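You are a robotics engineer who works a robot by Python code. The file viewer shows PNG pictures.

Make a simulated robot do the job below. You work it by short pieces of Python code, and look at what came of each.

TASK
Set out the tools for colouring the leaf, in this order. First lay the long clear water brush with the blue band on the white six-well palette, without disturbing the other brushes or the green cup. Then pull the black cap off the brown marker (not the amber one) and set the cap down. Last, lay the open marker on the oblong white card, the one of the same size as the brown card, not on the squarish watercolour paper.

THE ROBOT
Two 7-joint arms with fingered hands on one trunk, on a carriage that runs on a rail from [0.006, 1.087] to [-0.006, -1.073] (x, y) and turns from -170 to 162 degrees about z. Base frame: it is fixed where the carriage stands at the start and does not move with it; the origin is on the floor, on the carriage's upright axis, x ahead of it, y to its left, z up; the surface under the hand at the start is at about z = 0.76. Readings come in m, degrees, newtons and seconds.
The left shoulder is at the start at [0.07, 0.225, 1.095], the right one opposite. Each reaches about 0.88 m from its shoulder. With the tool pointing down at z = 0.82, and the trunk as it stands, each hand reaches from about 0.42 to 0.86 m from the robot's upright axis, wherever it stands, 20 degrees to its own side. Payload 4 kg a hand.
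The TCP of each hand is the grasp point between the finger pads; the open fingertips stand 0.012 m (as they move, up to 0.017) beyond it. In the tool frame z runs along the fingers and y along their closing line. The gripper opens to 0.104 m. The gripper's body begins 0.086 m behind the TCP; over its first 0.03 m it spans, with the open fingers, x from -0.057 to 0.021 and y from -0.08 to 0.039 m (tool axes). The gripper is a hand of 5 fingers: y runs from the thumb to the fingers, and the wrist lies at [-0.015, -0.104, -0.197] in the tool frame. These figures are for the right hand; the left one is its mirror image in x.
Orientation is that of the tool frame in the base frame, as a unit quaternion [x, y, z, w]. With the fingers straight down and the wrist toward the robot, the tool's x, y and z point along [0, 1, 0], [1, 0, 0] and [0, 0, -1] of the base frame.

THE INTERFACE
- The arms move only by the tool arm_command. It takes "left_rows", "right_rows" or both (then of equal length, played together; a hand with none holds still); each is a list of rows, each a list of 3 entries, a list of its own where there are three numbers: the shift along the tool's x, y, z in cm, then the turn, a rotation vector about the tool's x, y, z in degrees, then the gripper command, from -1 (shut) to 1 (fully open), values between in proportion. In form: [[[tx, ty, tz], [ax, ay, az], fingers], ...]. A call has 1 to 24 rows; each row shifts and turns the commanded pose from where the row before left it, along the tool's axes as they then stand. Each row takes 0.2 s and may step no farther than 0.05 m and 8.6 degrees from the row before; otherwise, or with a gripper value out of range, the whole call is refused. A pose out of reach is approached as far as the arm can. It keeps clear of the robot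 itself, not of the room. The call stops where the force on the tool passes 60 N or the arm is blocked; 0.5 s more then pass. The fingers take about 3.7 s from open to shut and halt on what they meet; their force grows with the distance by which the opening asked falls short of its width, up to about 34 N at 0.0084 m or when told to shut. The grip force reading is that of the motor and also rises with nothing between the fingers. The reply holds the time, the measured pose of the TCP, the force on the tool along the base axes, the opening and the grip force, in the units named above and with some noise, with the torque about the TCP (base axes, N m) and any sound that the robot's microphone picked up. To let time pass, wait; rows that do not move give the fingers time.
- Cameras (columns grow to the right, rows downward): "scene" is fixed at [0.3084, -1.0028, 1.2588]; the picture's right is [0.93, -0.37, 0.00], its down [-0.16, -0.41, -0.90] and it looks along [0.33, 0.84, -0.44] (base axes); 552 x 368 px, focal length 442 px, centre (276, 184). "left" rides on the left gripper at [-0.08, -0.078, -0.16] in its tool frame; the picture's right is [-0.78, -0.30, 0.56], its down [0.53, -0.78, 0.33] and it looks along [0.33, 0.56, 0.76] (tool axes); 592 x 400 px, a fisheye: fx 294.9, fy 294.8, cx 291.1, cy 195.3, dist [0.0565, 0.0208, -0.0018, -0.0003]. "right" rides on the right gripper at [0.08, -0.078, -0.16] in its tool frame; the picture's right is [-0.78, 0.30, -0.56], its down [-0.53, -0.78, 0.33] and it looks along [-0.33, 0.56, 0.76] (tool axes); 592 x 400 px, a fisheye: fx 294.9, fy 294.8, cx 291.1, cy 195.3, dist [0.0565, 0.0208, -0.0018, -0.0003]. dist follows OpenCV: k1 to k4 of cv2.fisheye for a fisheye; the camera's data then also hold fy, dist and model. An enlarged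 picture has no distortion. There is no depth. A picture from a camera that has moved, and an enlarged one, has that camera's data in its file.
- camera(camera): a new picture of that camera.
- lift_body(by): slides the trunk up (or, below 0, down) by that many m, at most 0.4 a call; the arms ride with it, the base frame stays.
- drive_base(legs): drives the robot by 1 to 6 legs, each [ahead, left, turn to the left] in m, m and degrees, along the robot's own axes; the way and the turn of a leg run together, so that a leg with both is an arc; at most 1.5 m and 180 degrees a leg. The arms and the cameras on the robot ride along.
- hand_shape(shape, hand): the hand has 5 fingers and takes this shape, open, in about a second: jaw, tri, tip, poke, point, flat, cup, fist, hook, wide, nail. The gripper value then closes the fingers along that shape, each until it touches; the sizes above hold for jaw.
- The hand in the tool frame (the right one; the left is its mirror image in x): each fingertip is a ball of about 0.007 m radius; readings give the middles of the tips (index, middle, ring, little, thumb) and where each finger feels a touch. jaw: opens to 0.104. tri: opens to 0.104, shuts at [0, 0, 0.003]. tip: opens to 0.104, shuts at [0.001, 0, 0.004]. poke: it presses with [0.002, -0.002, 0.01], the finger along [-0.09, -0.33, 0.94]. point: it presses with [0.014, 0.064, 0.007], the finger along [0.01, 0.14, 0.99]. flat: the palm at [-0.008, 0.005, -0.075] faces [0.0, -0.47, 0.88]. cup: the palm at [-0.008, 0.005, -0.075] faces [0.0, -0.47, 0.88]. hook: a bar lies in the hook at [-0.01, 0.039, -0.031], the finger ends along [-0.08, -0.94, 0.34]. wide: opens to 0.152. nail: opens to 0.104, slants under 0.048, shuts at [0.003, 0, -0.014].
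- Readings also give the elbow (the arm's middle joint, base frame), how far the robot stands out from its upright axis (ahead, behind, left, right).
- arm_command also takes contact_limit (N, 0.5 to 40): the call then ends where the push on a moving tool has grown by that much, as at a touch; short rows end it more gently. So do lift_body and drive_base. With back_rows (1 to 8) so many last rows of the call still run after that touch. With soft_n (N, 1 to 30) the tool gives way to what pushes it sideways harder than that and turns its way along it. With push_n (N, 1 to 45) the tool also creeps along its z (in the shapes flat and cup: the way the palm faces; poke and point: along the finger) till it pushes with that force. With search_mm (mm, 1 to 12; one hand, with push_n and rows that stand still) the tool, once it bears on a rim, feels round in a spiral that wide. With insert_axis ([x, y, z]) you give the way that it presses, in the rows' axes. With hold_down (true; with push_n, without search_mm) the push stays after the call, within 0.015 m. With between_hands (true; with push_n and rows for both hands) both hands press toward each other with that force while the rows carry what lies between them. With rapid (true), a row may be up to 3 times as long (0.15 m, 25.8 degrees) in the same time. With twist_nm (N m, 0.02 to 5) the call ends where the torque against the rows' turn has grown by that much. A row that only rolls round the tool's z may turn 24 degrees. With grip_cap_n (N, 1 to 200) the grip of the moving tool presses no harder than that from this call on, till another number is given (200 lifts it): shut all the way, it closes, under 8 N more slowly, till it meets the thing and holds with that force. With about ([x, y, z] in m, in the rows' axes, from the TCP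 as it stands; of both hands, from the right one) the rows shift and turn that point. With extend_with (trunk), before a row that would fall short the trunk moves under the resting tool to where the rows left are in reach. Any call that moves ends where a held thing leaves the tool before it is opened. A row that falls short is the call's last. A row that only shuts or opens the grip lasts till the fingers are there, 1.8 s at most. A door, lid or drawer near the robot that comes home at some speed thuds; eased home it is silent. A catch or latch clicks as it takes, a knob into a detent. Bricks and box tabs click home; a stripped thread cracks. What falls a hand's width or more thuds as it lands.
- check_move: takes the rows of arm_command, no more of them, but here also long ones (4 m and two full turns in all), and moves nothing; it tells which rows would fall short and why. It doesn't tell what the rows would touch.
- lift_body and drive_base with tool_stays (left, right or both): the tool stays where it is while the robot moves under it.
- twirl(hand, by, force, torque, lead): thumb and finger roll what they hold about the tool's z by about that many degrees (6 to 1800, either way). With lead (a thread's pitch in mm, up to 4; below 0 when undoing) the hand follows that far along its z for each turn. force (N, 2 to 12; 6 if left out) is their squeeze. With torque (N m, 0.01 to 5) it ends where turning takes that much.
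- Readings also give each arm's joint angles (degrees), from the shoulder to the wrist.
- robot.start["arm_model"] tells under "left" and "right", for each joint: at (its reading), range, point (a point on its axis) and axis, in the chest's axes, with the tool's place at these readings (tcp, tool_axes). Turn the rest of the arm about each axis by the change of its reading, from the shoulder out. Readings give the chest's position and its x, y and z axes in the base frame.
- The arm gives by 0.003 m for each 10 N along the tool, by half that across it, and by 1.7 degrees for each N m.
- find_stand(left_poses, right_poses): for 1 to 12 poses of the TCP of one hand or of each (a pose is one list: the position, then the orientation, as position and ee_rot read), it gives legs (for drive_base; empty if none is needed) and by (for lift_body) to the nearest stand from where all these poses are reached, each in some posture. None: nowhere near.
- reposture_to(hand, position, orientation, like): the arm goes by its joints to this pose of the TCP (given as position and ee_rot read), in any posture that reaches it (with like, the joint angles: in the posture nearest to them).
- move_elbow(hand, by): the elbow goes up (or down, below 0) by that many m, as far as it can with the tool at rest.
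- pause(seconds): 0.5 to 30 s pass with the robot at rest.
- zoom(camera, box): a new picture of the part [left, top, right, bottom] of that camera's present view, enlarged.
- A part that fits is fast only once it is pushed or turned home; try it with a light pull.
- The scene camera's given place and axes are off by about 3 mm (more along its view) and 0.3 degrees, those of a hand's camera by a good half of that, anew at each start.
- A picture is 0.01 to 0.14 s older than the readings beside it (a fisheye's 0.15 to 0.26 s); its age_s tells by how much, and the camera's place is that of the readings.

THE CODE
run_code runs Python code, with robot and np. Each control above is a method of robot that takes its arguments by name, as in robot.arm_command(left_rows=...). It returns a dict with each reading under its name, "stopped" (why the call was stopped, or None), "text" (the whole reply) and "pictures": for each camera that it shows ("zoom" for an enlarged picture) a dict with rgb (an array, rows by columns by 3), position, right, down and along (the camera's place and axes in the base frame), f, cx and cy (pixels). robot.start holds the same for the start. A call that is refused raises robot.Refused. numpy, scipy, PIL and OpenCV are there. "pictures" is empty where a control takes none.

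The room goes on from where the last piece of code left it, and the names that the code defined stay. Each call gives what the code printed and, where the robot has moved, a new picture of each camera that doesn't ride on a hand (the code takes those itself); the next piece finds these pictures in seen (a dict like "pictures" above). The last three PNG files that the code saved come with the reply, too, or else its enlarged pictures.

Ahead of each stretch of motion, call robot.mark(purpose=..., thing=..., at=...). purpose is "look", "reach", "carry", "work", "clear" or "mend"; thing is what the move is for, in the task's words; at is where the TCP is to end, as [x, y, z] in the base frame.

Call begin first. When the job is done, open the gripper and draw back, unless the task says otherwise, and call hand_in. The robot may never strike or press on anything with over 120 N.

Request:
begin()

```text
The code runs in /workdir/runs/start0.
time: 0.0
left_position: [0.5736, 0.2439, 0.9928]
left_ee_rot: [0.707, 0.707, 0.001, 0.0]
left_contact_force: [-0.6, -0.9, 0.0]
left_moment: [0.01, 0.0, 0.0]
left_gripper_width: 0.1036
left_gripper_force: 0.2
left_shape: jaw
left_fingertips: [[-0.0059, 0.058, 0.0037], [0.0109, 0.0585, 0.0038], [0.0276, 0.0597, -0.0005], [0.0421, 0.0572, -0.02], [0.0001, -0.059, 0.0022]]
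left_joint angles: [54.7, 31.1, -19.9, 109.8, 37.9, -112.9, 29.2]
left_elbow: [0.3209, 0.3948, 0.9398]
right_position: [0.5325, -0.3258, 1.0643]
right_ee_rot: [0.707, 0.707, 0.0, 0.0]
right_contact_force: [0.1, -0.3, 0.5]
right_moment: [-0.03, -0.03, 0.04]
right_gripper_width: 0.1039
right_gripper_force: 0.1
right_shape: jaw
right_fingertips: [[0.0062, 0.0581, 0.0027], [-0.0115, 0.0595, 0.0043], [-0.0279, 0.0591, -0.0001], [-0.0431, 0.0565, -0.0188], [-0.0002, -0.059, 0.0018]]
right_joint angles: [73.5, 59.5, -36.9, 109.8, -111.8, 101.2, -143.8]
right_elbow: [0.2487, -0.5115, 1.0601]
trunk travel left (down, up): [-0.59, 0.35]
robot x, y, heading: [0.0017, 0.0009, -0.0]
stands out: [0.651, 0.228, 1.307, 1.294]
chest position: [0.0007, -0.0004, 1.0964]
chest axes: [[1.0, 0.0, 0.0], [0.0, 1.0, 0.0], [0.0, 0.0, 1.0]]
at 0 s; pictures: scene
```

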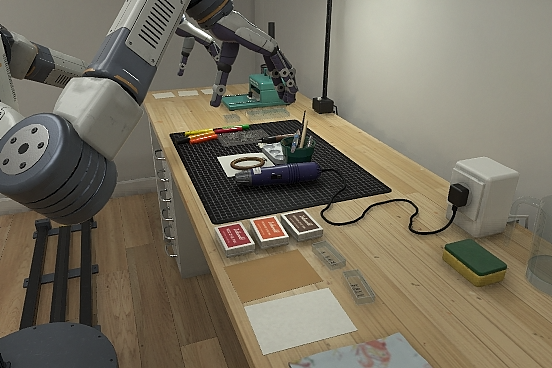

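```python
from PIL import Image
import json
print(robot.start.keys())
print(robot.start['arm_model'])
def save(p,name,scale=1):
    im=Image.fromarray(p['rgb'])
    if scale!=1: im=im.resize((int(im.width*scale),int(im.height*scale)),Image.LANCZOS)
    im.save(name)
L0=robot.camera(camera='left')['pictures']['left']
R0=robot.camera(camera='right')['pictures']['right']
Z0=robot.zoom(camera='scene',box=[160,80,360,213])['pictures']['zoom']
for p in (L0,R0,Z0): print({k:v for k,v in p.items() if k!='rgb'},p['rgb'].shape)
save(L0,'a.png',2);save(R0,'b.png',2);save(Z0,'c.png',2)
```

```text
dict_keys(['stopped', 'text', 'time', 'left_position', 'left_ee_rot', 'left_contact_force', 'left_moment', 'left_gripper_width', 'left_gripper_force', 'left_shape', 'left_fingertips', 'left_joint angles', 'left_elbow', 'right_position', 'right_ee_rot', 'right_contact_force', 'right_moment', 'right_gripper_width', 'right_gripper_force', 'right_shape', 'right_fingertips', 'right_joint angles', 'right_elbow', 'trunk travel left (down, up)', 'robot x, y, heading', 'stands out', 'chest position', 'chest axes', 'pictures', 'arm_model'])
{'left': {'at': [54.75, 31.11, -19.87, 109.8, 37.93, -112.88, 29.18], 'range': [[-66.0, 170.0], [-23.0, 147.0], [-147.0, 147.0], [2.0, 144.0], [-164.0, 164.0], [-115.0, 115.0], [-172.0, 172.0]], 'point': [[0.07, 0.155, 0.0], [0.07, 0.225, 0.0], [0.1413, 0.2777, -0.0504], [0.3214, 0.3948, -0.1547], [0.3811, 0.3566, -0.0781], [0.4701, 0.259, 0.0948], [0.5032, 0.259, 0.0509]], 'axis': [[0.0, -1.0, 0.0], [0.5772, 0.0, 0.8166], [-0.6992, -0.5167, 0.4942], [0.2006, -0.8052, -0.5581], [-0.4089, 0.4488, -0.7946], [-0.3891, -0.8733, -0.2931], [-0.6015, -0.0001, 0.7989]], 'slides': [False, False, False, False, False, False, False], 'tcp': [0.5745, 0.244, -0.1025], 'tool_axes':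 [[-0.0005, 1.0, -0.0002], [1.0, 0.0005, -0.0004], [-0.0004, -0.0002, -1.0]]}, 'right': {'at': [73.48, 59.54, -36.92, 109.84, -111.77, 101.19, -143.81], 'range': [[-66.0, 170.0], [-23.0, 147.0], [-147.0, 147.0], [2.0, 144.0], [-164.0, 164.0], [-115.0, 115.0], [-172.0, 172.0]], 'point': [[0.07, -0.155, 0.0], [0.07, -0.225, 0.0], [0.1196, -0.3129, -0.0147], [0.2497, -0.512, -0.0366], [0.3166, -0.4668, 0.0295], [0.4288, -0.3408, 0.1669], [0.4619, -0.3409, 0.123]], 'axis': [[0.0, -1.0, 0.0], [-0.2843, 0.0, -0.9587], [0.4861, -0.862, -0.1441], [-0.4899, -0.4053, 0.7718], [0.5157, 0.579, 0.6315], [-0.4711, 0.8073, -0.3556], [0.602, -0.0004, -0.7985]], 'slides': [False, False, False, False, False, False, False], 'tcp': [0.5333, -0.3259, -0.0303], 'tool_axes': [[0.0005, 1.0, -0.0002], [1.0, -0.0005, 0.0002], [0.0002, -0.0002, -1.0]]}}
{'position': array([0.4975, 0.1652, 1.1537]), 'right': array([-0.2959, -0.777 , -0.5557]), 'down': array([-0.7771,  0.534 , -0.3329]), 'along': array([ 0.5554,  0.3333, -0.7618]), 'f': 294.9, 'cx': 291.1, 'cy': 195.3, 'fy': 294.8, 'dist': array([ 0.0565,  0.0208, -0.0018, -0.0003]), 'model': 'fisheye', 'age_s': 0.244} (400, 592, 3)
{'position': array([ 0.4567, -0.2457,  1.2256]), 'right': array([ 0.2961, -0.7754,  0.5577]), 'down': array([-0.7764, -0.5355, -0.3324]), 'along': array([ 0.5564, -0.3346, -0.7606]), 'f': 294.9, 'cx': 291.1, 'cy': 195.3, 'fy': 294.8, 'dist': array([ 0.0565,  0.0208, -0.0018, -0.0003]), 'model': 'fisheye', 'age_s': 0.229} (400, 592, 3)
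{'position': array([ 0.3084, -1.0028,  1.2588]), 'right': array([ 0.9303, -0.3669,  0.    ]), 'down': array([-0.1614, -0.4093, -0.898 ]), 'along': array([ 0.3294,  0.8354, -0.44  ]), 'f': 1219.0, 'cx': 320.2, 'cy': 287.5, 'age_s': 0.071} (368, 552, 3)
at 0 s; pictures: a.png, b.png, c.png
```

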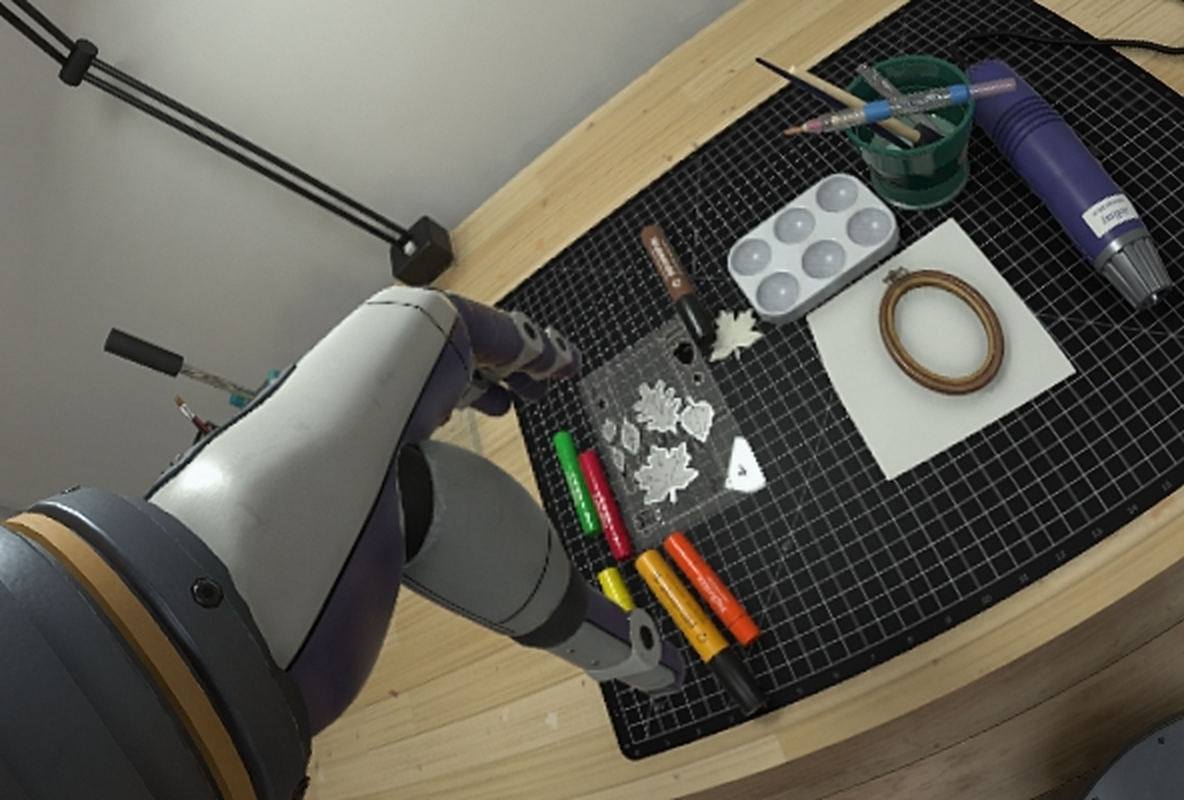

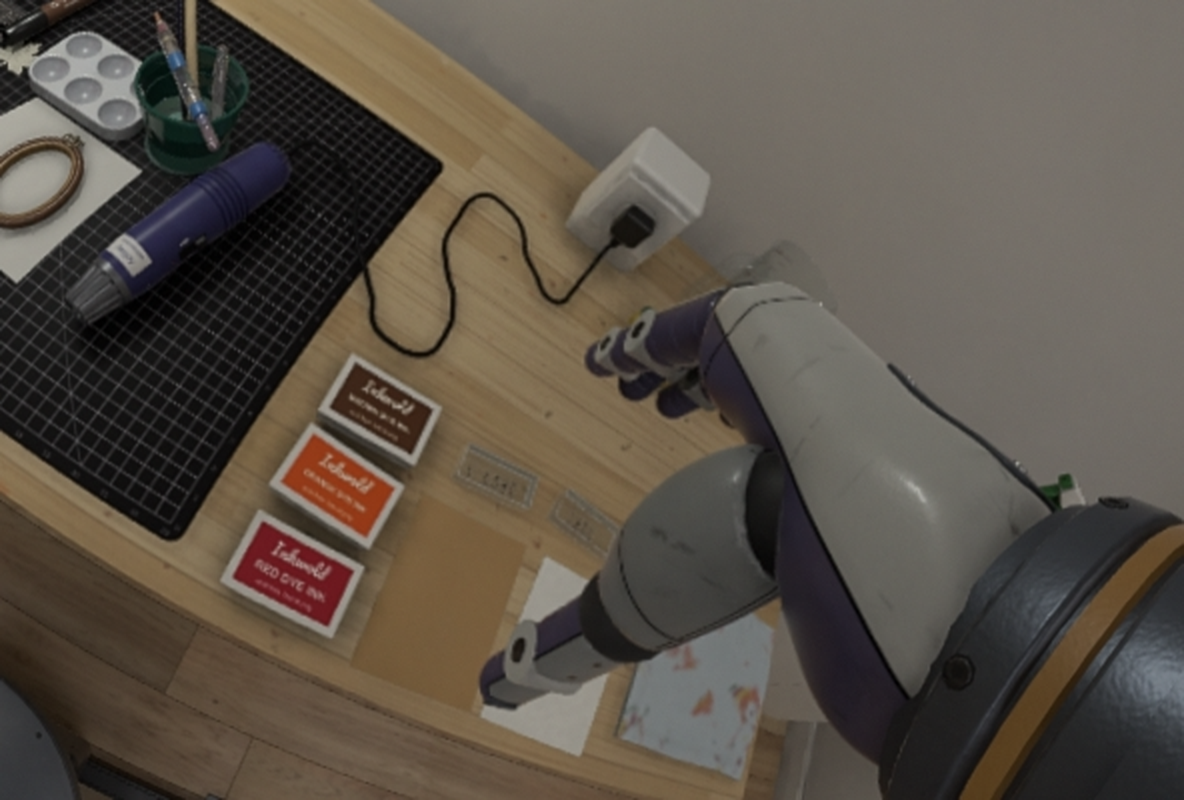

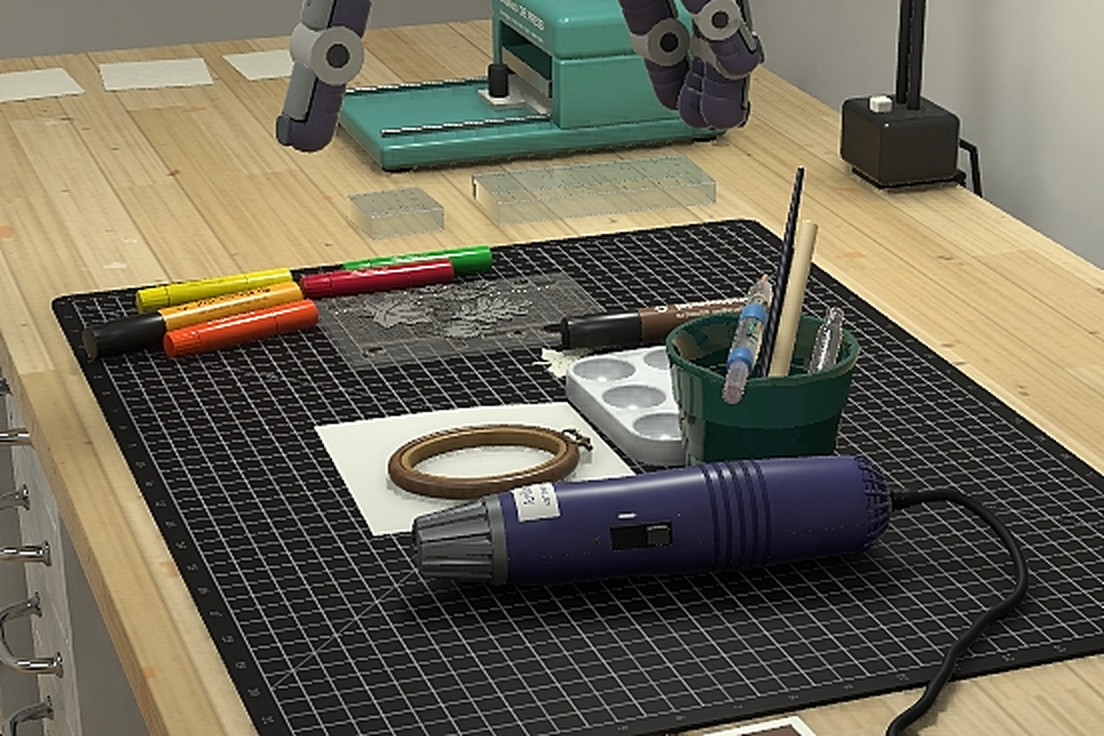

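```python
def zoom(cam,box):
    return robot.zoom(camera=cam,box=box)['pictures']['zoom']
ZL=zoom('left',[365,15,525,122])
ZR=zoom('right',[10,0,145,90])
ZS=zoom('scene',[250,105,340,165])
for p in (ZL,ZR,ZS): print({k:v for k,v in p.items() if k!='rgb'},p['rgb'].shape)
save(ZL,'a.png',2);save(ZR,'b.png',2);save(ZS,'c.png',2)
```

```text
{'position': array([0.4975, 0.1652, 1.1537]), 'right': array([-0.2959, -0.777 , -0.5557]), 'down': array([-0.7771,  0.534 , -0.3329]), 'along': array([ 0.5554,  0.3333, -0.7618]), 'f': 716.6, 'cx': -186.2, 'cy': 688.0, 'age_s': 0.244} (592, 592, 3)
{'position': array([ 0.4567, -0.2457,  1.2256]), 'right': array([ 0.2961, -0.7754,  0.5577]), 'down': array([-0.7764, -0.5355, -0.3324]), 'along': array([ 0.5564, -0.3346, -0.7606]), 'f': 631.6, 'cx': 940.3, 'cy': 748.1, 'age_s': 0.229} (592, 592, 3)
{'position': array([ 0.3084, -1.0028,  1.2588]), 'right': array([ 0.9303, -0.3669,  0.    ]), 'down': array([-0.1614, -0.4093, -0.898 ]), 'along': array([ 0.3294,  0.8354, -0.44  ]), 'f': 2708.8, 'cx': 159.5, 'cy': 484.5, 'age_s': 0.071} (368, 552, 3)
at 0 s; pictures: a.png, b.png, c.png
```

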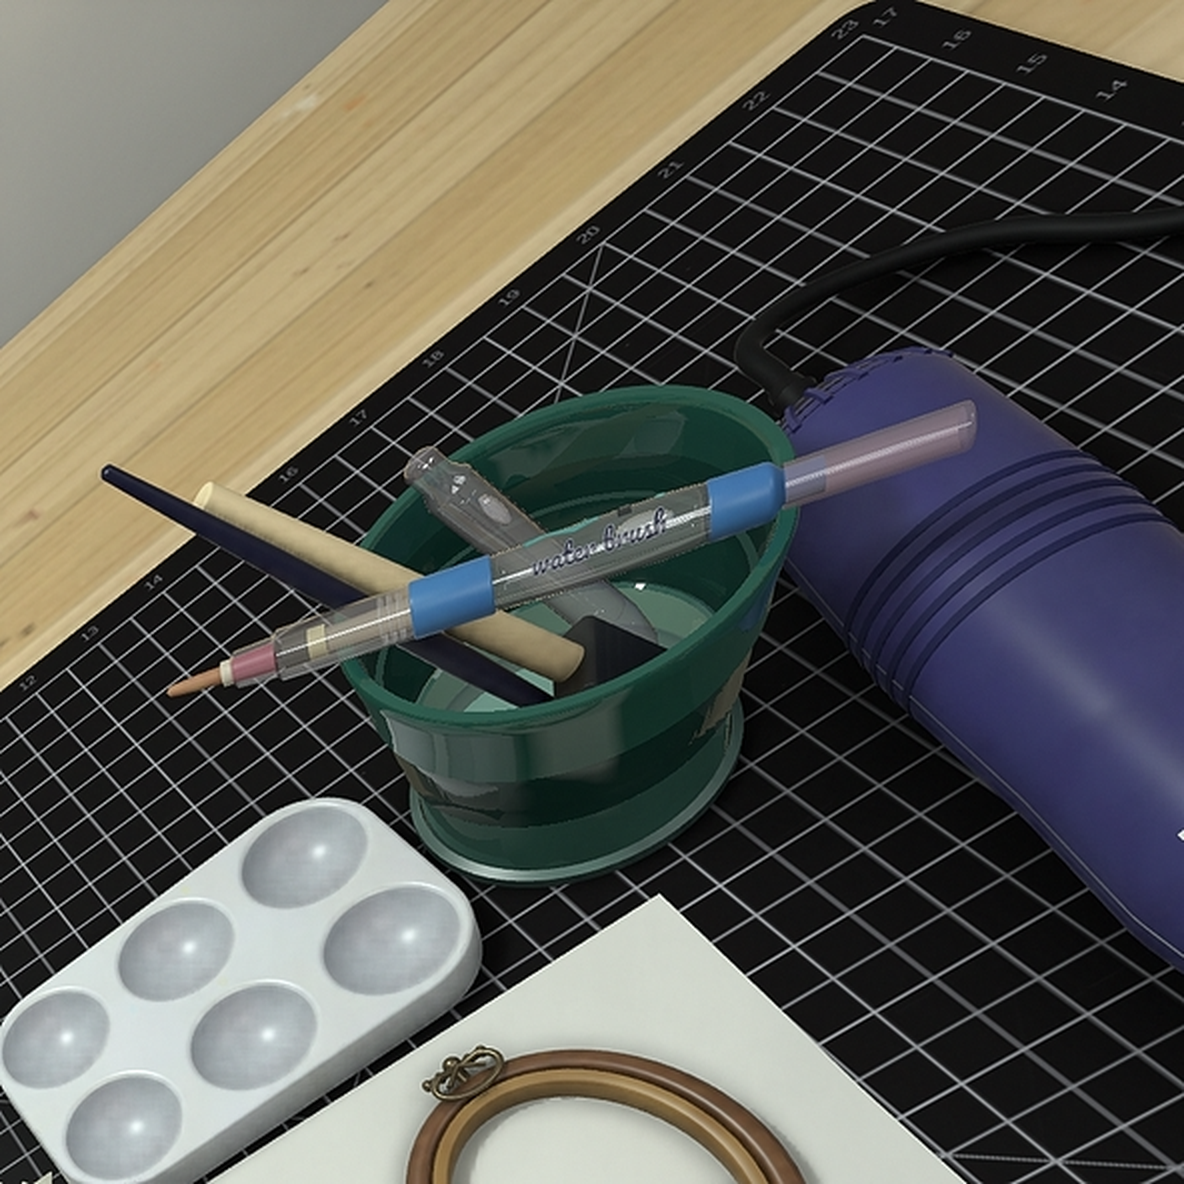

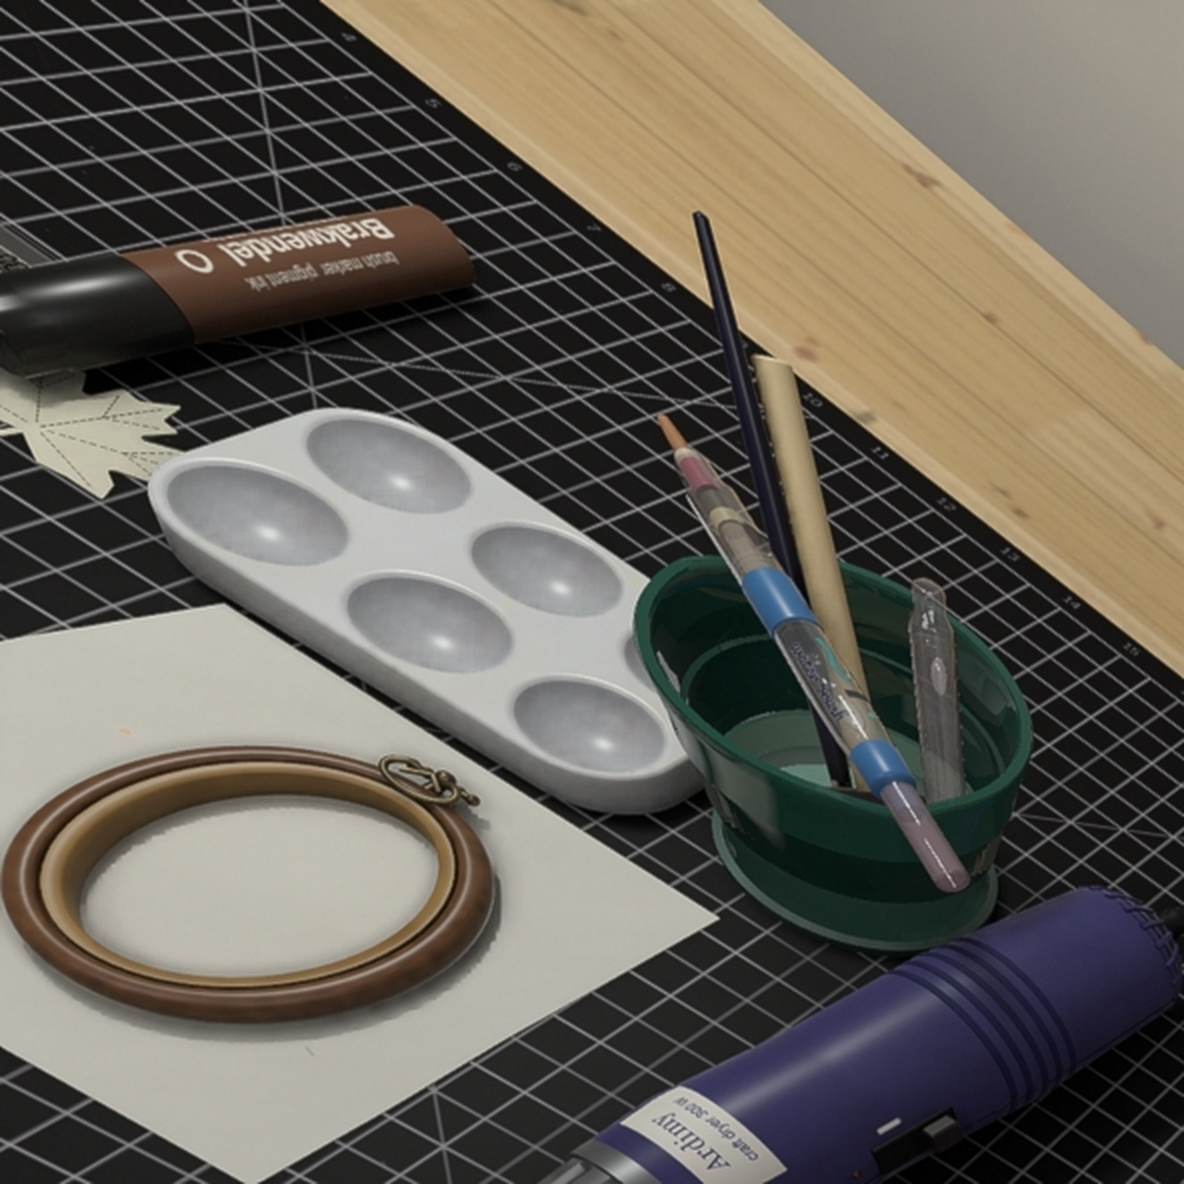

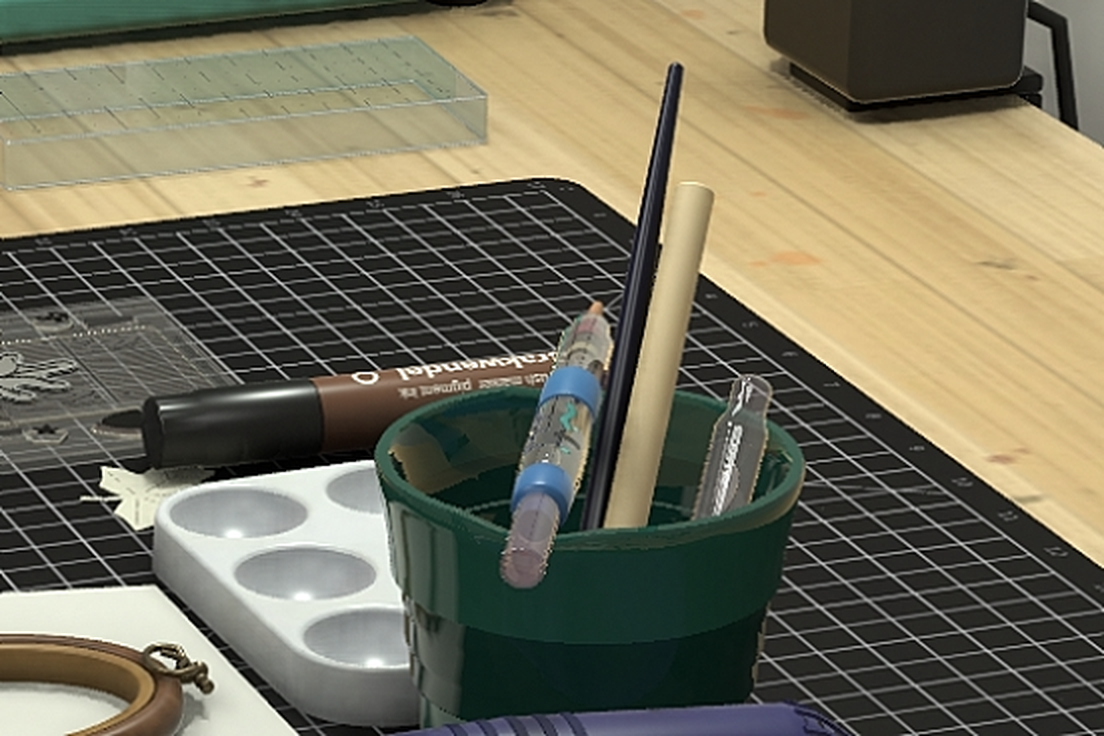

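```python
import cv2
from scipy.spatial.transform import Rotation as Rot
np.set_printoptions(precision=4,suppress=True,linewidth=150)
def ray(p,u,v,s=2):
    u=(u+0.5)/s-0.5; v=(v+0.5)/s-0.5
    if p.get('model')=='fisheye':
        K=np.array([[p['f'],0,p['cx']],[0,p['fy'],p['cy']],[0,0,1.]])
        x,y=cv2.fisheye.undistortPoints(np.array([[[u,v]]],float),K,np.array(p['dist'],float))[0,0]
    else:
        x=(u-p['cx'])/p['f']; y=(v-p['cy'])/p['f']
    d=x*np.array(p['right'])+y*np.array(p['down'])+np.array(p['along'])
    return np.array(p['position']),d/np.linalg.norm(d)
def onz(p,u,v,z,s=2):
    o,d=ray(p,u,v,s); return o+d*(z-o[2])/d[2]
def tri(*obs):
    A=np.zeros((3,3));b=np.zeros(3);rs=[]
    for ob in obs:
        o,d=ray(*ob);M=np.eye(3)-np.outer(d,d);A+=M;b+=M@o;rs.append((o,M))
    X=np.linalg.solve(A,b)
    return X,np.array([np.linalg.norm(M@(X-o))*1000 for o,M in rs]).round(1)
def proj(p,X,s=2):
    d=np.array(X)-p['position'];c=np.array([d@p['right'],d@p['down'],d@p['along']])
    if p.get('model')=='fisheye':
        r=np.hypot(c[0],c[1]);th=np.arctan2(r,c[2]);k=p['dist'];td=th*(1+k[0]*th**2+k[1]*th**4+k[2]*th**6+k[3]*th**8)
        u=p['f']*td*c[0]/r+p['cx'];v=p['fy']*td*c[1]/r+p['cy']
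    else:
        u=p['f']*c[0]/c[2]+p['cx'];v=p['f']*c[1]/c[2]+p['cy']
    return np.array([(u+.5)*s-.5,(v+.5)*s-.5])
pts={
'brush tip':[(ZL,168,692),(ZR,661,415),(ZS,598,302)],
'brush end':[(ZL,974,422),(ZR,955,882),(ZS,522,570)],
'band1 front':[(ZL,411,611),(ZR,763,578)],
'band1 mid':[(ZL,452,598),(ZR,778,600),(ZS,572,392)],
'band2 mid':[(ZL,745,499),(ZR,883,768),(ZS,543,490)],
'navy top':[(ZL,106,470),(ZR,699,214),(ZS,676,65)],
'wood top':[(ZL,205,494),(ZR,771,360),(ZS,696,186)],
'clear top':[(ZL,420,462),(ZR,926,585),(ZS,752,382)],
'paper corner':[(ZL,659,894),(ZR,719,917)],
'well near L':[(ZL,124,1124),(ZR,257,513),(ZS,238,513)],
'well near M':[(ZL,254,1035),(ZR,430,622),(ZS,305,573)],
'well near R':[(ZL,393,939),(ZR,590,724),(ZS,376,637)],
'well far L':[(ZL,56,1038),(ZR,389,466)],
'well far M':[(ZL,177,950),(ZR,546,569)],
}
P={}
for k,v in pts.items():
    P[k],e=tri(*v);print(k,P[k],e)
ZL2=zoom('left',[300,100,400,190])
ZS2=zoom('scene',[200,220,400,368])
ZR2=zoom('right',[160,230,330,390])
save(ZL2,'a.png',2);save(ZS2,'b.png',2);save(ZR2,'c.png',2)
```

```text
brush tip [0.8068 0.0831 0.8455] [0.7 1.6 1.1]
brush end [ 0.7288 -0.0558  0.8427] [1.6 2.  2.1]
band1 front [0.7803 0.0337 0.8437] [0.3 0.3]
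band1 mid [0.7744 0.0265 0.8464] [1.2 1.4 1.2]
band2 mid [ 0.7469 -0.0225  0.845 ] [1.  1.8 1.4]
navy top [0.8209 0.0748 0.9028] [0.6 1.3 0.9]
wood top [0.818  0.0566 0.8801] [0.6 1.2 0.9]
clear top [0.8114 0.0098 0.8505] [0.8 1.6 1.4]
paper corner [0.723  0.0135 0.7606] [0.7 0.7]
well near L [0.7438 0.1524 0.7778] [1.2 1.1 1.1]
well near M [0.7451 0.1105 0.7775] [1.  1.3 1.3]
well near R [0.7464 0.0684 0.7771] [1.  1.5 1.5]
well far L [0.787  0.1541 0.7751] [0.5 0.5]
well far M [0.7882 0.112  0.7753] [0.2 0.2]
at 0 s; pictures: a.png, b.png, c.png
```

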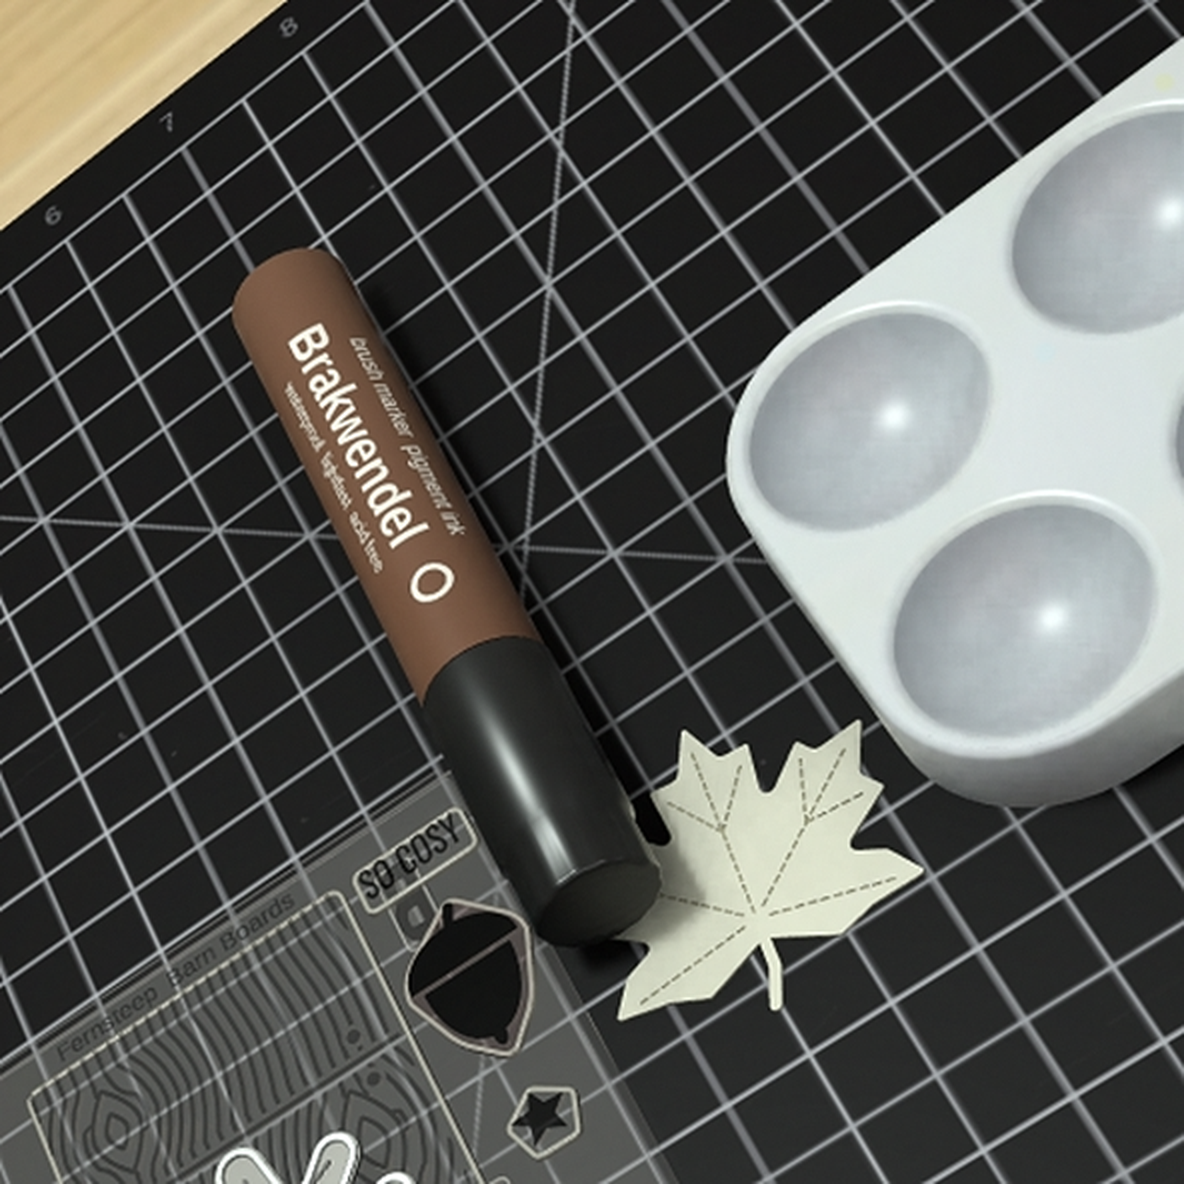

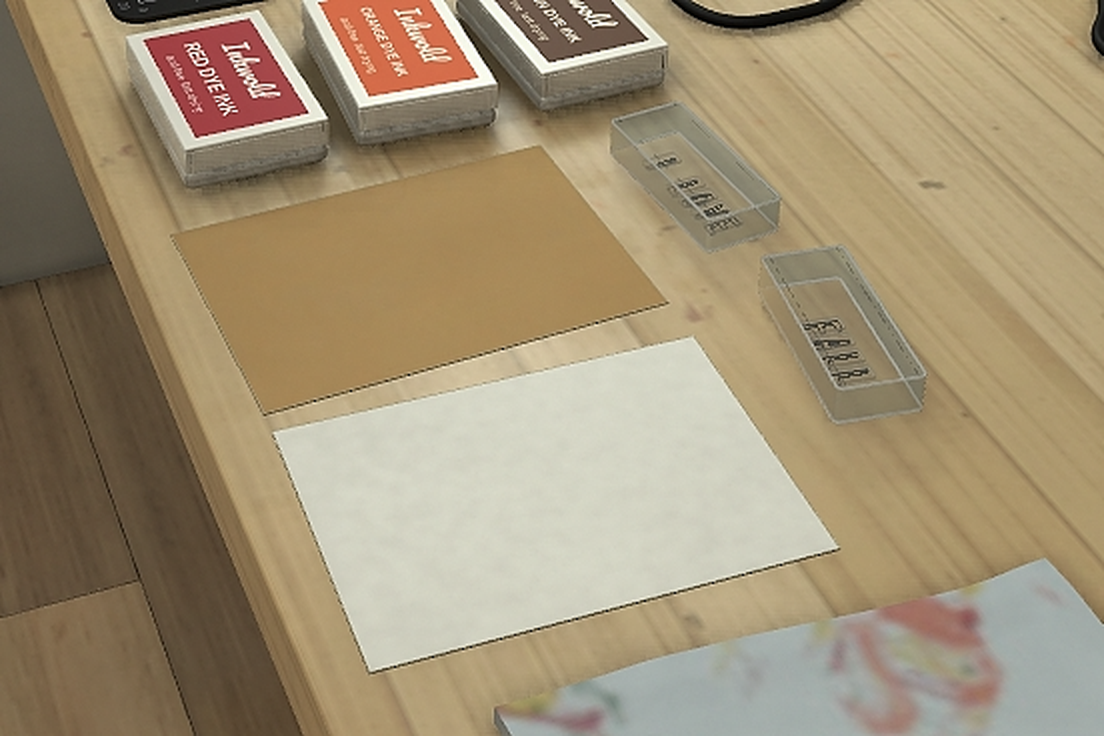

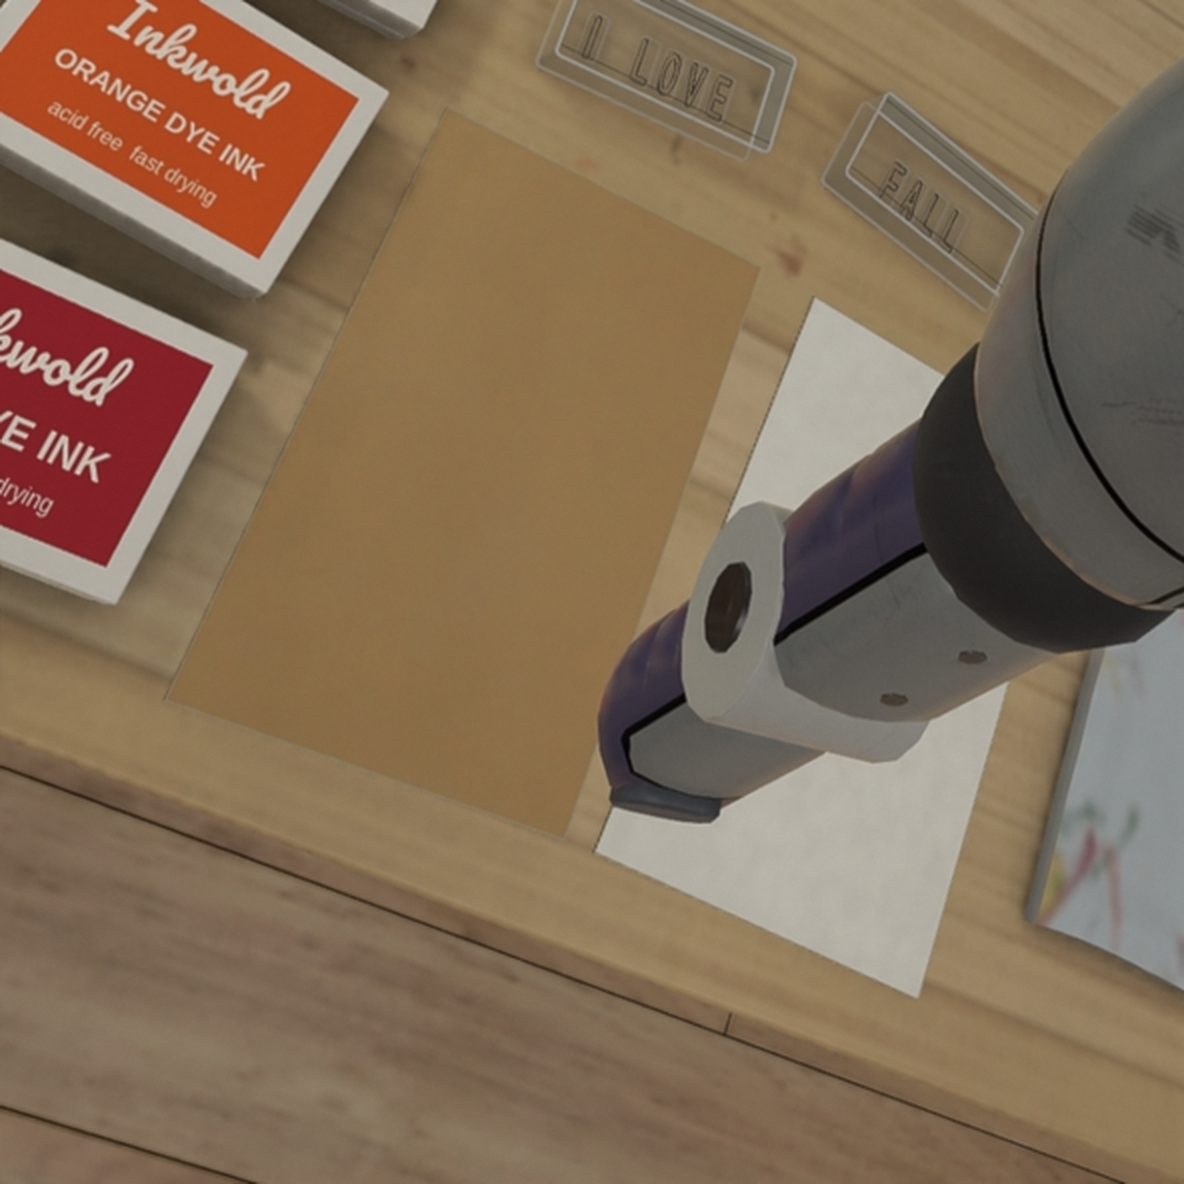

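```python
for n,a,b in [('brown',(171,235),(165,699)),('brown',(540,146),(445,110)),('brown',(668,303),(761,267)),('brown',(265,414),(565,836)),('white',(273,432),(594,852)),('white',(694,336),(814,297)),('white',(370,672),(919,997))]:
    print(n,*tri((ZS2,*a),(ZR2,*b)), onz(ZS2,*a,0.758))
print(onz(ZS2,839,548,0.758))
ZR3=zoom('right',[0,0,80,55])
print({k:v for k,v in ZR3.items() if k!='rgb'})
print('O logo',*tri((ZL2,432,583),(ZR,194,262),(ZS,365,378)))
print('cap end',*tri((ZL2,600,903),(ZS,152,434)))
def topdown(p,z,x0,x1,y0,y1,res=0.0005):
    xs=np.arange(x1,x0,-res);ys=np.arange(y1,y0,-res)
    X,Y=np.meshgrid(xs,ys,indexing='ij')
    d=np.stack([X,Y,np.full_like(X,z)],-1)-p['position']
    c0=d@p['right'];c1=d@p['down'];c2=d@p['along']
    if p.get('model')=='fisheye':
        r=np.hypot(c0,c1);th=np.arctan2(r,c2);k=p['dist'];td=th*(1+k[0]*th**2+k[1]*th**4+k[2]*th**6+k[3]*th**8)
        u=p['f']*td*c0/r+p['cx'];v=p['fy']*td*c1/r+p['cy']
    else:
        u=p['f']*c0/c2+p['cx'];v=p['f']*c1/c2+p['cy']
    im=cv2.remap(p['rgb'],u.astype('f4'),v.astype('f4'),cv2.INTER_CUBIC)
    st=0.05 if x1-x0>0.2 else 0.02
    for x in np.arange(np.ceil(x0/st)*st,x1,st):
        r=int(round((x1-x)/res));cv2.line(im,(0,r),(im.shape[1],r),(255,255,0),1);cv2.putText(im,'%.2f'%x,(2,r-2),0,0.45,(255,80,80),1)
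    for y in np.arange(np.ceil(y0/st)*st,y1,st):
        c=int(round((y1-y)/res));cv2.line(im,(c,0),(c,im.shape[0]),(255,255,0),1);cv2.putText(im,'%.2f'%y,(c+2,12),0,0.45,(255,80,80),1)
    return im
Image.fromarray(topdown(L0,0.762,0.45,1.0,-0.15,0.45)).save('a.png')
Image.fromarray(topdown(ZL2,0.772,0.70,0.88,0.12,0.28,0.0002)).save('b.png')
save(ZR3,'c.png',2)
```

```text
brown [ 0.4632 -0.3514  0.7641] [2.1 2.1] [ 0.463  -0.3433  0.758 ]
brown [ 0.614  -0.3469  0.7631] [1.7 1.7] [ 0.6152 -0.3407  0.758 ]
brown [ 0.6175 -0.4524  0.7632] [2.5 2.5] [ 0.6178 -0.4473  0.758 ]
brown [ 0.4666 -0.4569  0.7641] [2.5 2.5] [ 0.466 -0.45   0.758]
white [ 0.4661 -0.466   0.764 ] [2.2 2.2] [ 0.4658 -0.4593  0.758 ]
white [ 0.6173 -0.4721  0.7634] [2.3 2.3] [ 0.618  -0.4669  0.758 ]
white [ 0.462  -0.5715  0.7645] [2.8 2.8] [ 0.4611 -0.5658  0.758 ]
[ 0.6128 -0.5732  0.758 ]
{'position': array([ 0.4567, -0.2457,  1.2256]), 'right': array([ 0.2961, -0.7754,  0.5577]), 'down': array([-0.7764, -0.5355, -0.3324]), 'along': array([ 0.5564, -0.3346, -0.7606]), 'f': 857.7, 'cx': 1358.9, 'cy': 1006.8, 'age_s': 0.229}
O logo [0.8017 0.2149 0.7833] [0.7 1.3 0.8]
cap end [0.7446 0.2184 0.7756] [0.5 0.5]
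at 0 s; pictures: a.png, b.png, c.png
```

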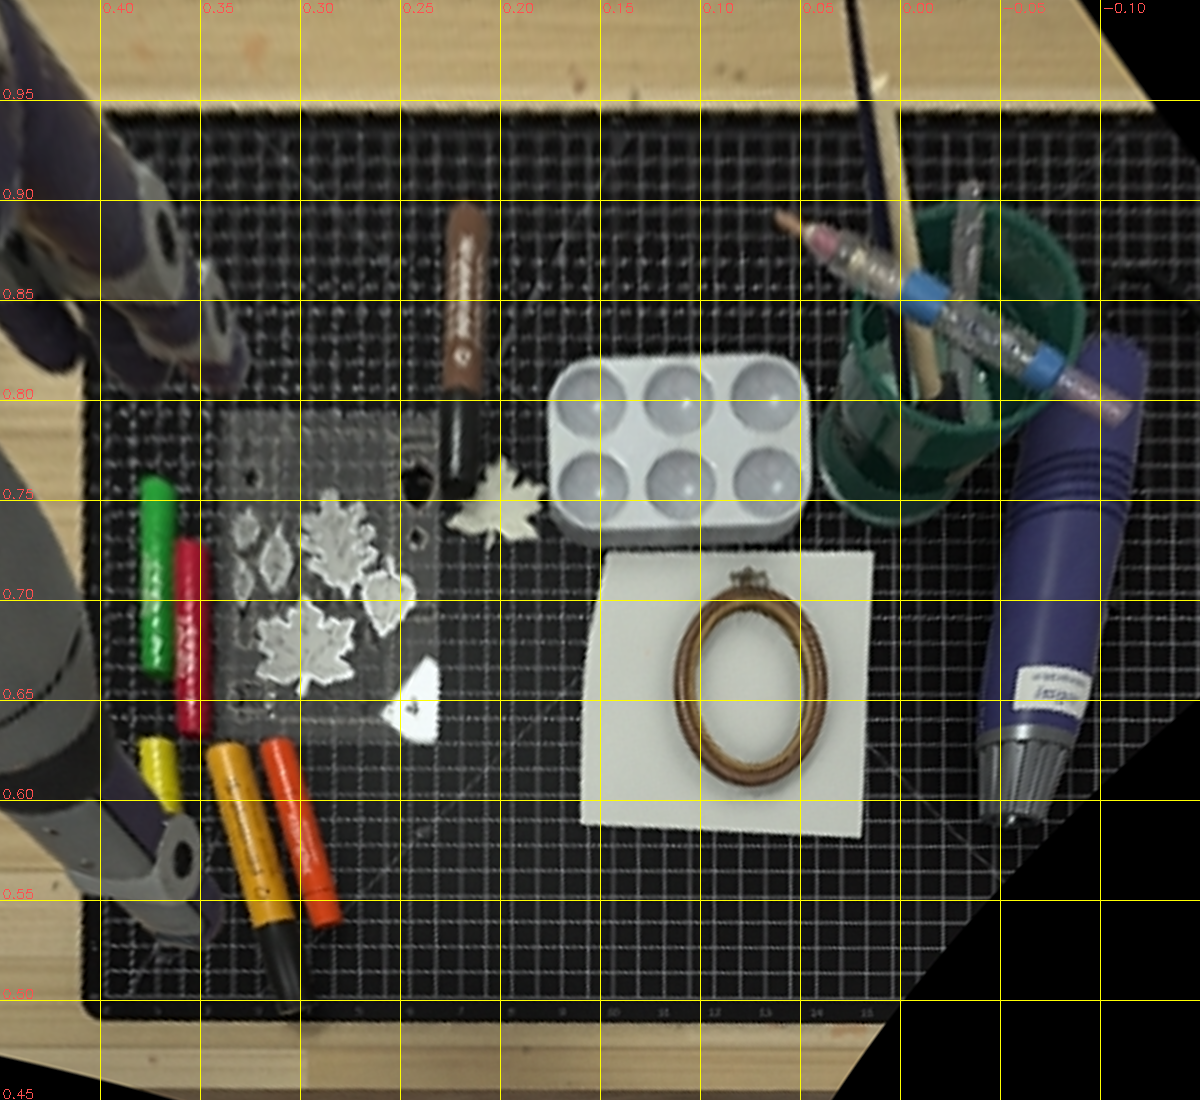

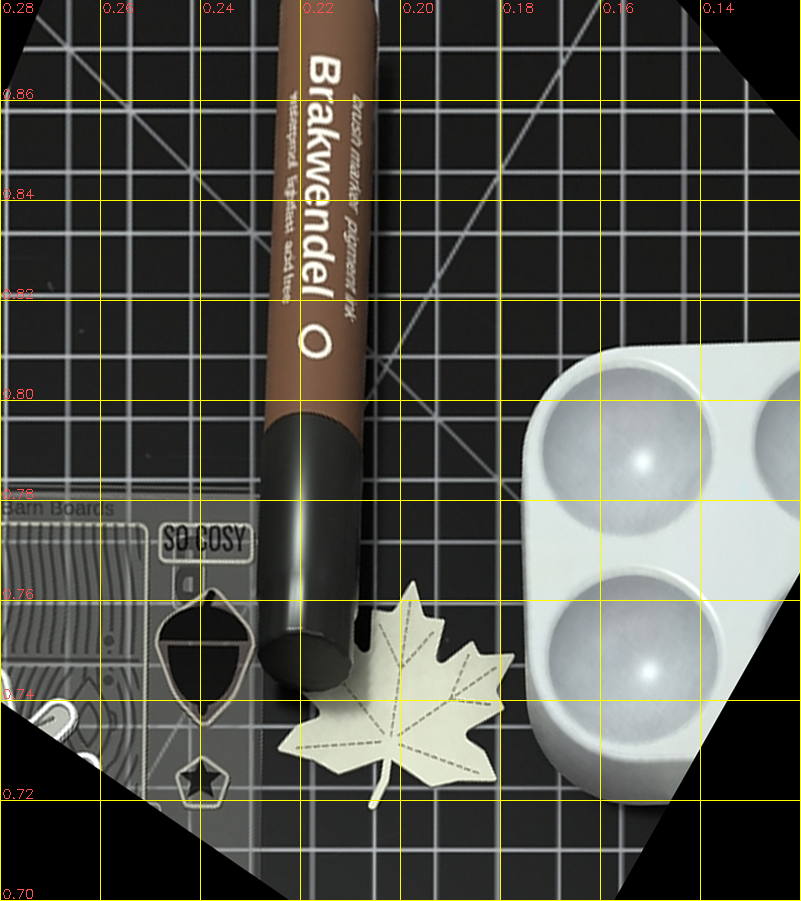

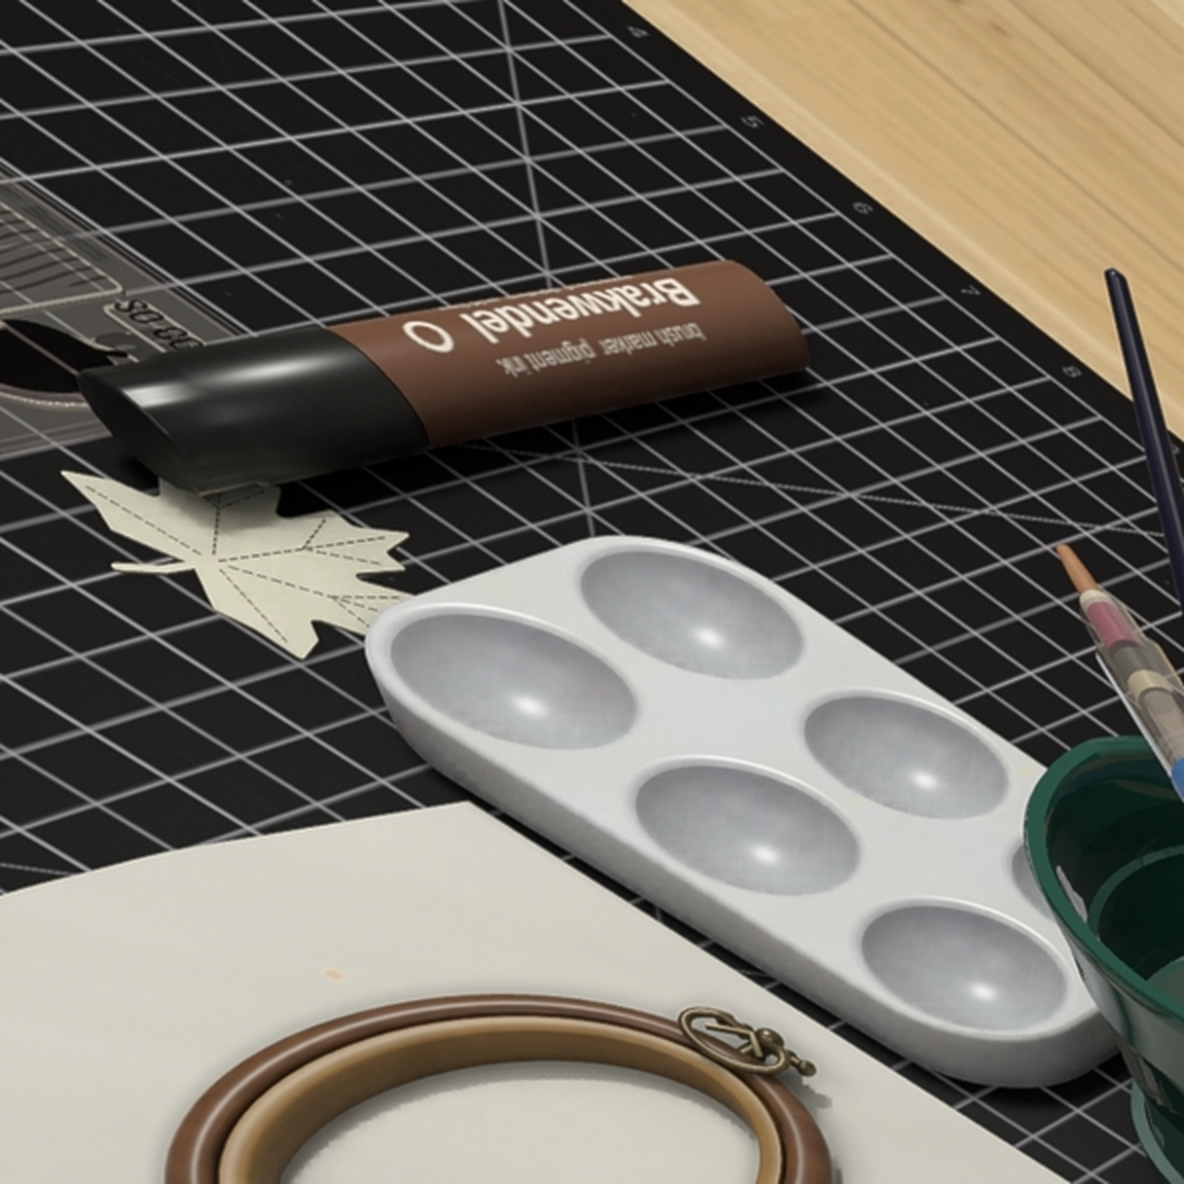

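```python
from scipy.optimize import least_squares
from scipy.spatial.transform import Slerp
AM=robot.start['arm_model']
R0m=np.array([[0,1,0],[1,0,0],[0,0,-1.]]).T
def Rz(a): return Rot.from_euler('z',a,degrees=True).as_matrix()
def Rx(a): return Rot.from_euler('x',a,degrees=True).as_matrix()
def Ry(a): return Rot.from_euler('y',a,degrees=True).as_matrix()
def ori(yaw,tilt=0,pitch=0):
    # yaw about base z; pitch about tool x (positive: fingers swing toward +y tool); tilt about tool y (positive: fingers swing toward +x tool)
    return Rz(yaw)@R0m@Rx(-pitch)@Ry(tilt)
def quat(R): return Rot.from_matrix(R).as_quat()
def fk(hand,q,base):
    m=AM[hand];R=np.eye(3);t=np.zeros(3);pts=[]
    for i in range(7):
        p=np.array(m['point'][i]);a=np.array(m['axis'][i]);a=a/np.linalg.norm(a)
        pts.append(R@p+t)
        Ri=Rot.from_rotvec(a*np.radians(q[i]-m['at'][i])).as_matrix()
        t=t+R@(p-Ri@p);R=R@Ri
    B=Rz(base[3]);o=np.array(base[:3])
    return B@(R@np.array(m['tcp'])+t)+o,B@R@np.array(m['tool_axes']).T,np.array([B@p+o for p in pts])
def ik(hand,p,R,base,q0):
    rg=np.array(AM[hand]['range'])
    def f(q):
        a,b,_=fk(hand,q,base)
        return np.r_[(a-p)*1000,Rot.from_matrix(b@R.T).as_rotvec()*300,(q-q0)*0.01]
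    s=least_squares(f,np.clip(q0,rg[:,0]+1,rg[:,1]-1),bounds=(rg[:,0],rg[:,1]))
    return s.x,np.linalg.norm(s.fun[:6])
qL=np.array(robot.start['left_joint angles']);qR=np.array(robot.start['right_joint angles'])
poses=[([0.757,-0.004,0.847],ori(-29.3)),([0.757,0.11,0.787],ori(-45)),([0.825,0.215,0.776],ori(-92.5,8)),([0.825,0.215,0.85],ori(-92.5,8))]
print(robot.find_stand(left_poses=[list(p)+list(quat(R)) for p,R in poses])['text'])
for base in [(0,0,1.096,0),(0,0.1,1.096,-35),(0,0.15,1.096,-45),(0,0.15,1.096,-55)]:
    q=qL;print(base)
    for p,R in poses:
        q,e=ik('left',np.array(p),R,base,q);print(q.round(0),round(e,1),fk('left',q,base)[2][3])
print('lamp base',tri((L0,420,245),(Z0,900,110)))
for uv in [(80,62),(5,5)]:
    o,d=ray(L0,*uv);print(o,d)
Zh=zoom('scene',[170,0,330,110]);save(Zh,'a.png',2)
```

```text
legs: [[0.0013, 0.2194, 0.0], [0.0, 0.0, -60.0]]
by: -0.1
(0, 0, 1.096, 0)
[ 67.  -4. -35.  44.  33. -68.  -3.] 0.0 [0.3883 0.1923 0.9796]
[ 63.   6. -27.  40.  48. -67. -36.] 0.0 [0.3796 0.2529 0.957 ]
[  78.    9.  -44.    7.   83.  -73. -106.] 82.1 [0.4032 0.2657 1.0384]
[  84.    9.  -45.    7.   83.  -78. -103.] 75.0 [0.4071 0.267  1.0726]
(0, 0.1, 1.096, -35)
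[ 46.  34. -20.  82.  32. -82.  17.] 0.0 [0.4708 0.2698 0.9105]
[ 29.  45.  -8.  83.  52. -72.  -9.] 0.0 [0.4351 0.3618 0.8953]
[ 56.  44.  -6.  31.  66. -87. -94.] 0.0 [0.4963 0.3155 0.9743]
[ 59.  47.  -7.  38.  66. -94. -87.] 0.0 [0.501  0.3243 0.9931]
(0, 0.15, 1.096, -45)
[ 40.  41. -14.  87.  32. -84.  22.] 0.0 [0.4912 0.2861 0.9078]
[ 17.  50.   4.  88.  51. -72.  -4.] 0.0 [0.4517 0.3835 0.8922]
[ 37.  52.   6.  46.  71. -87. -86.] 0.0 [0.4992 0.352  0.9445]
[ 42.  56.   5.  51.  71. -94. -79.] 0.0 [0.5086 0.3577 0.9681]
(0, 0.15, 1.096, -55)
[ 23.  47.   7.  94.  32. -86.  20.] 0.0 [0.4915 0.276  0.8918]
[  1.  45.  32.  93.  48. -78. -11.] 0.0 [0.4392 0.3477 0.8636]
[ 16.  57.  32.  51.  70. -91. -87.] 0.0 [0.4995 0.3358 0.9308]
[ 19.  61.  32.  56.  71. -97. -80.] 0.0 [0.5104 0.3429 0.9563]
lamp base (array([1.067 , 0.4474, 0.8093]), array([4.9, 4.9]))
[0.4975 0.1652 1.1537] [0.8704 0.4843 0.088 ]
[0.4975 0.1652 1.1537] [0.8596 0.465  0.2117]
at 0 s; pictures: scene, a.png
```

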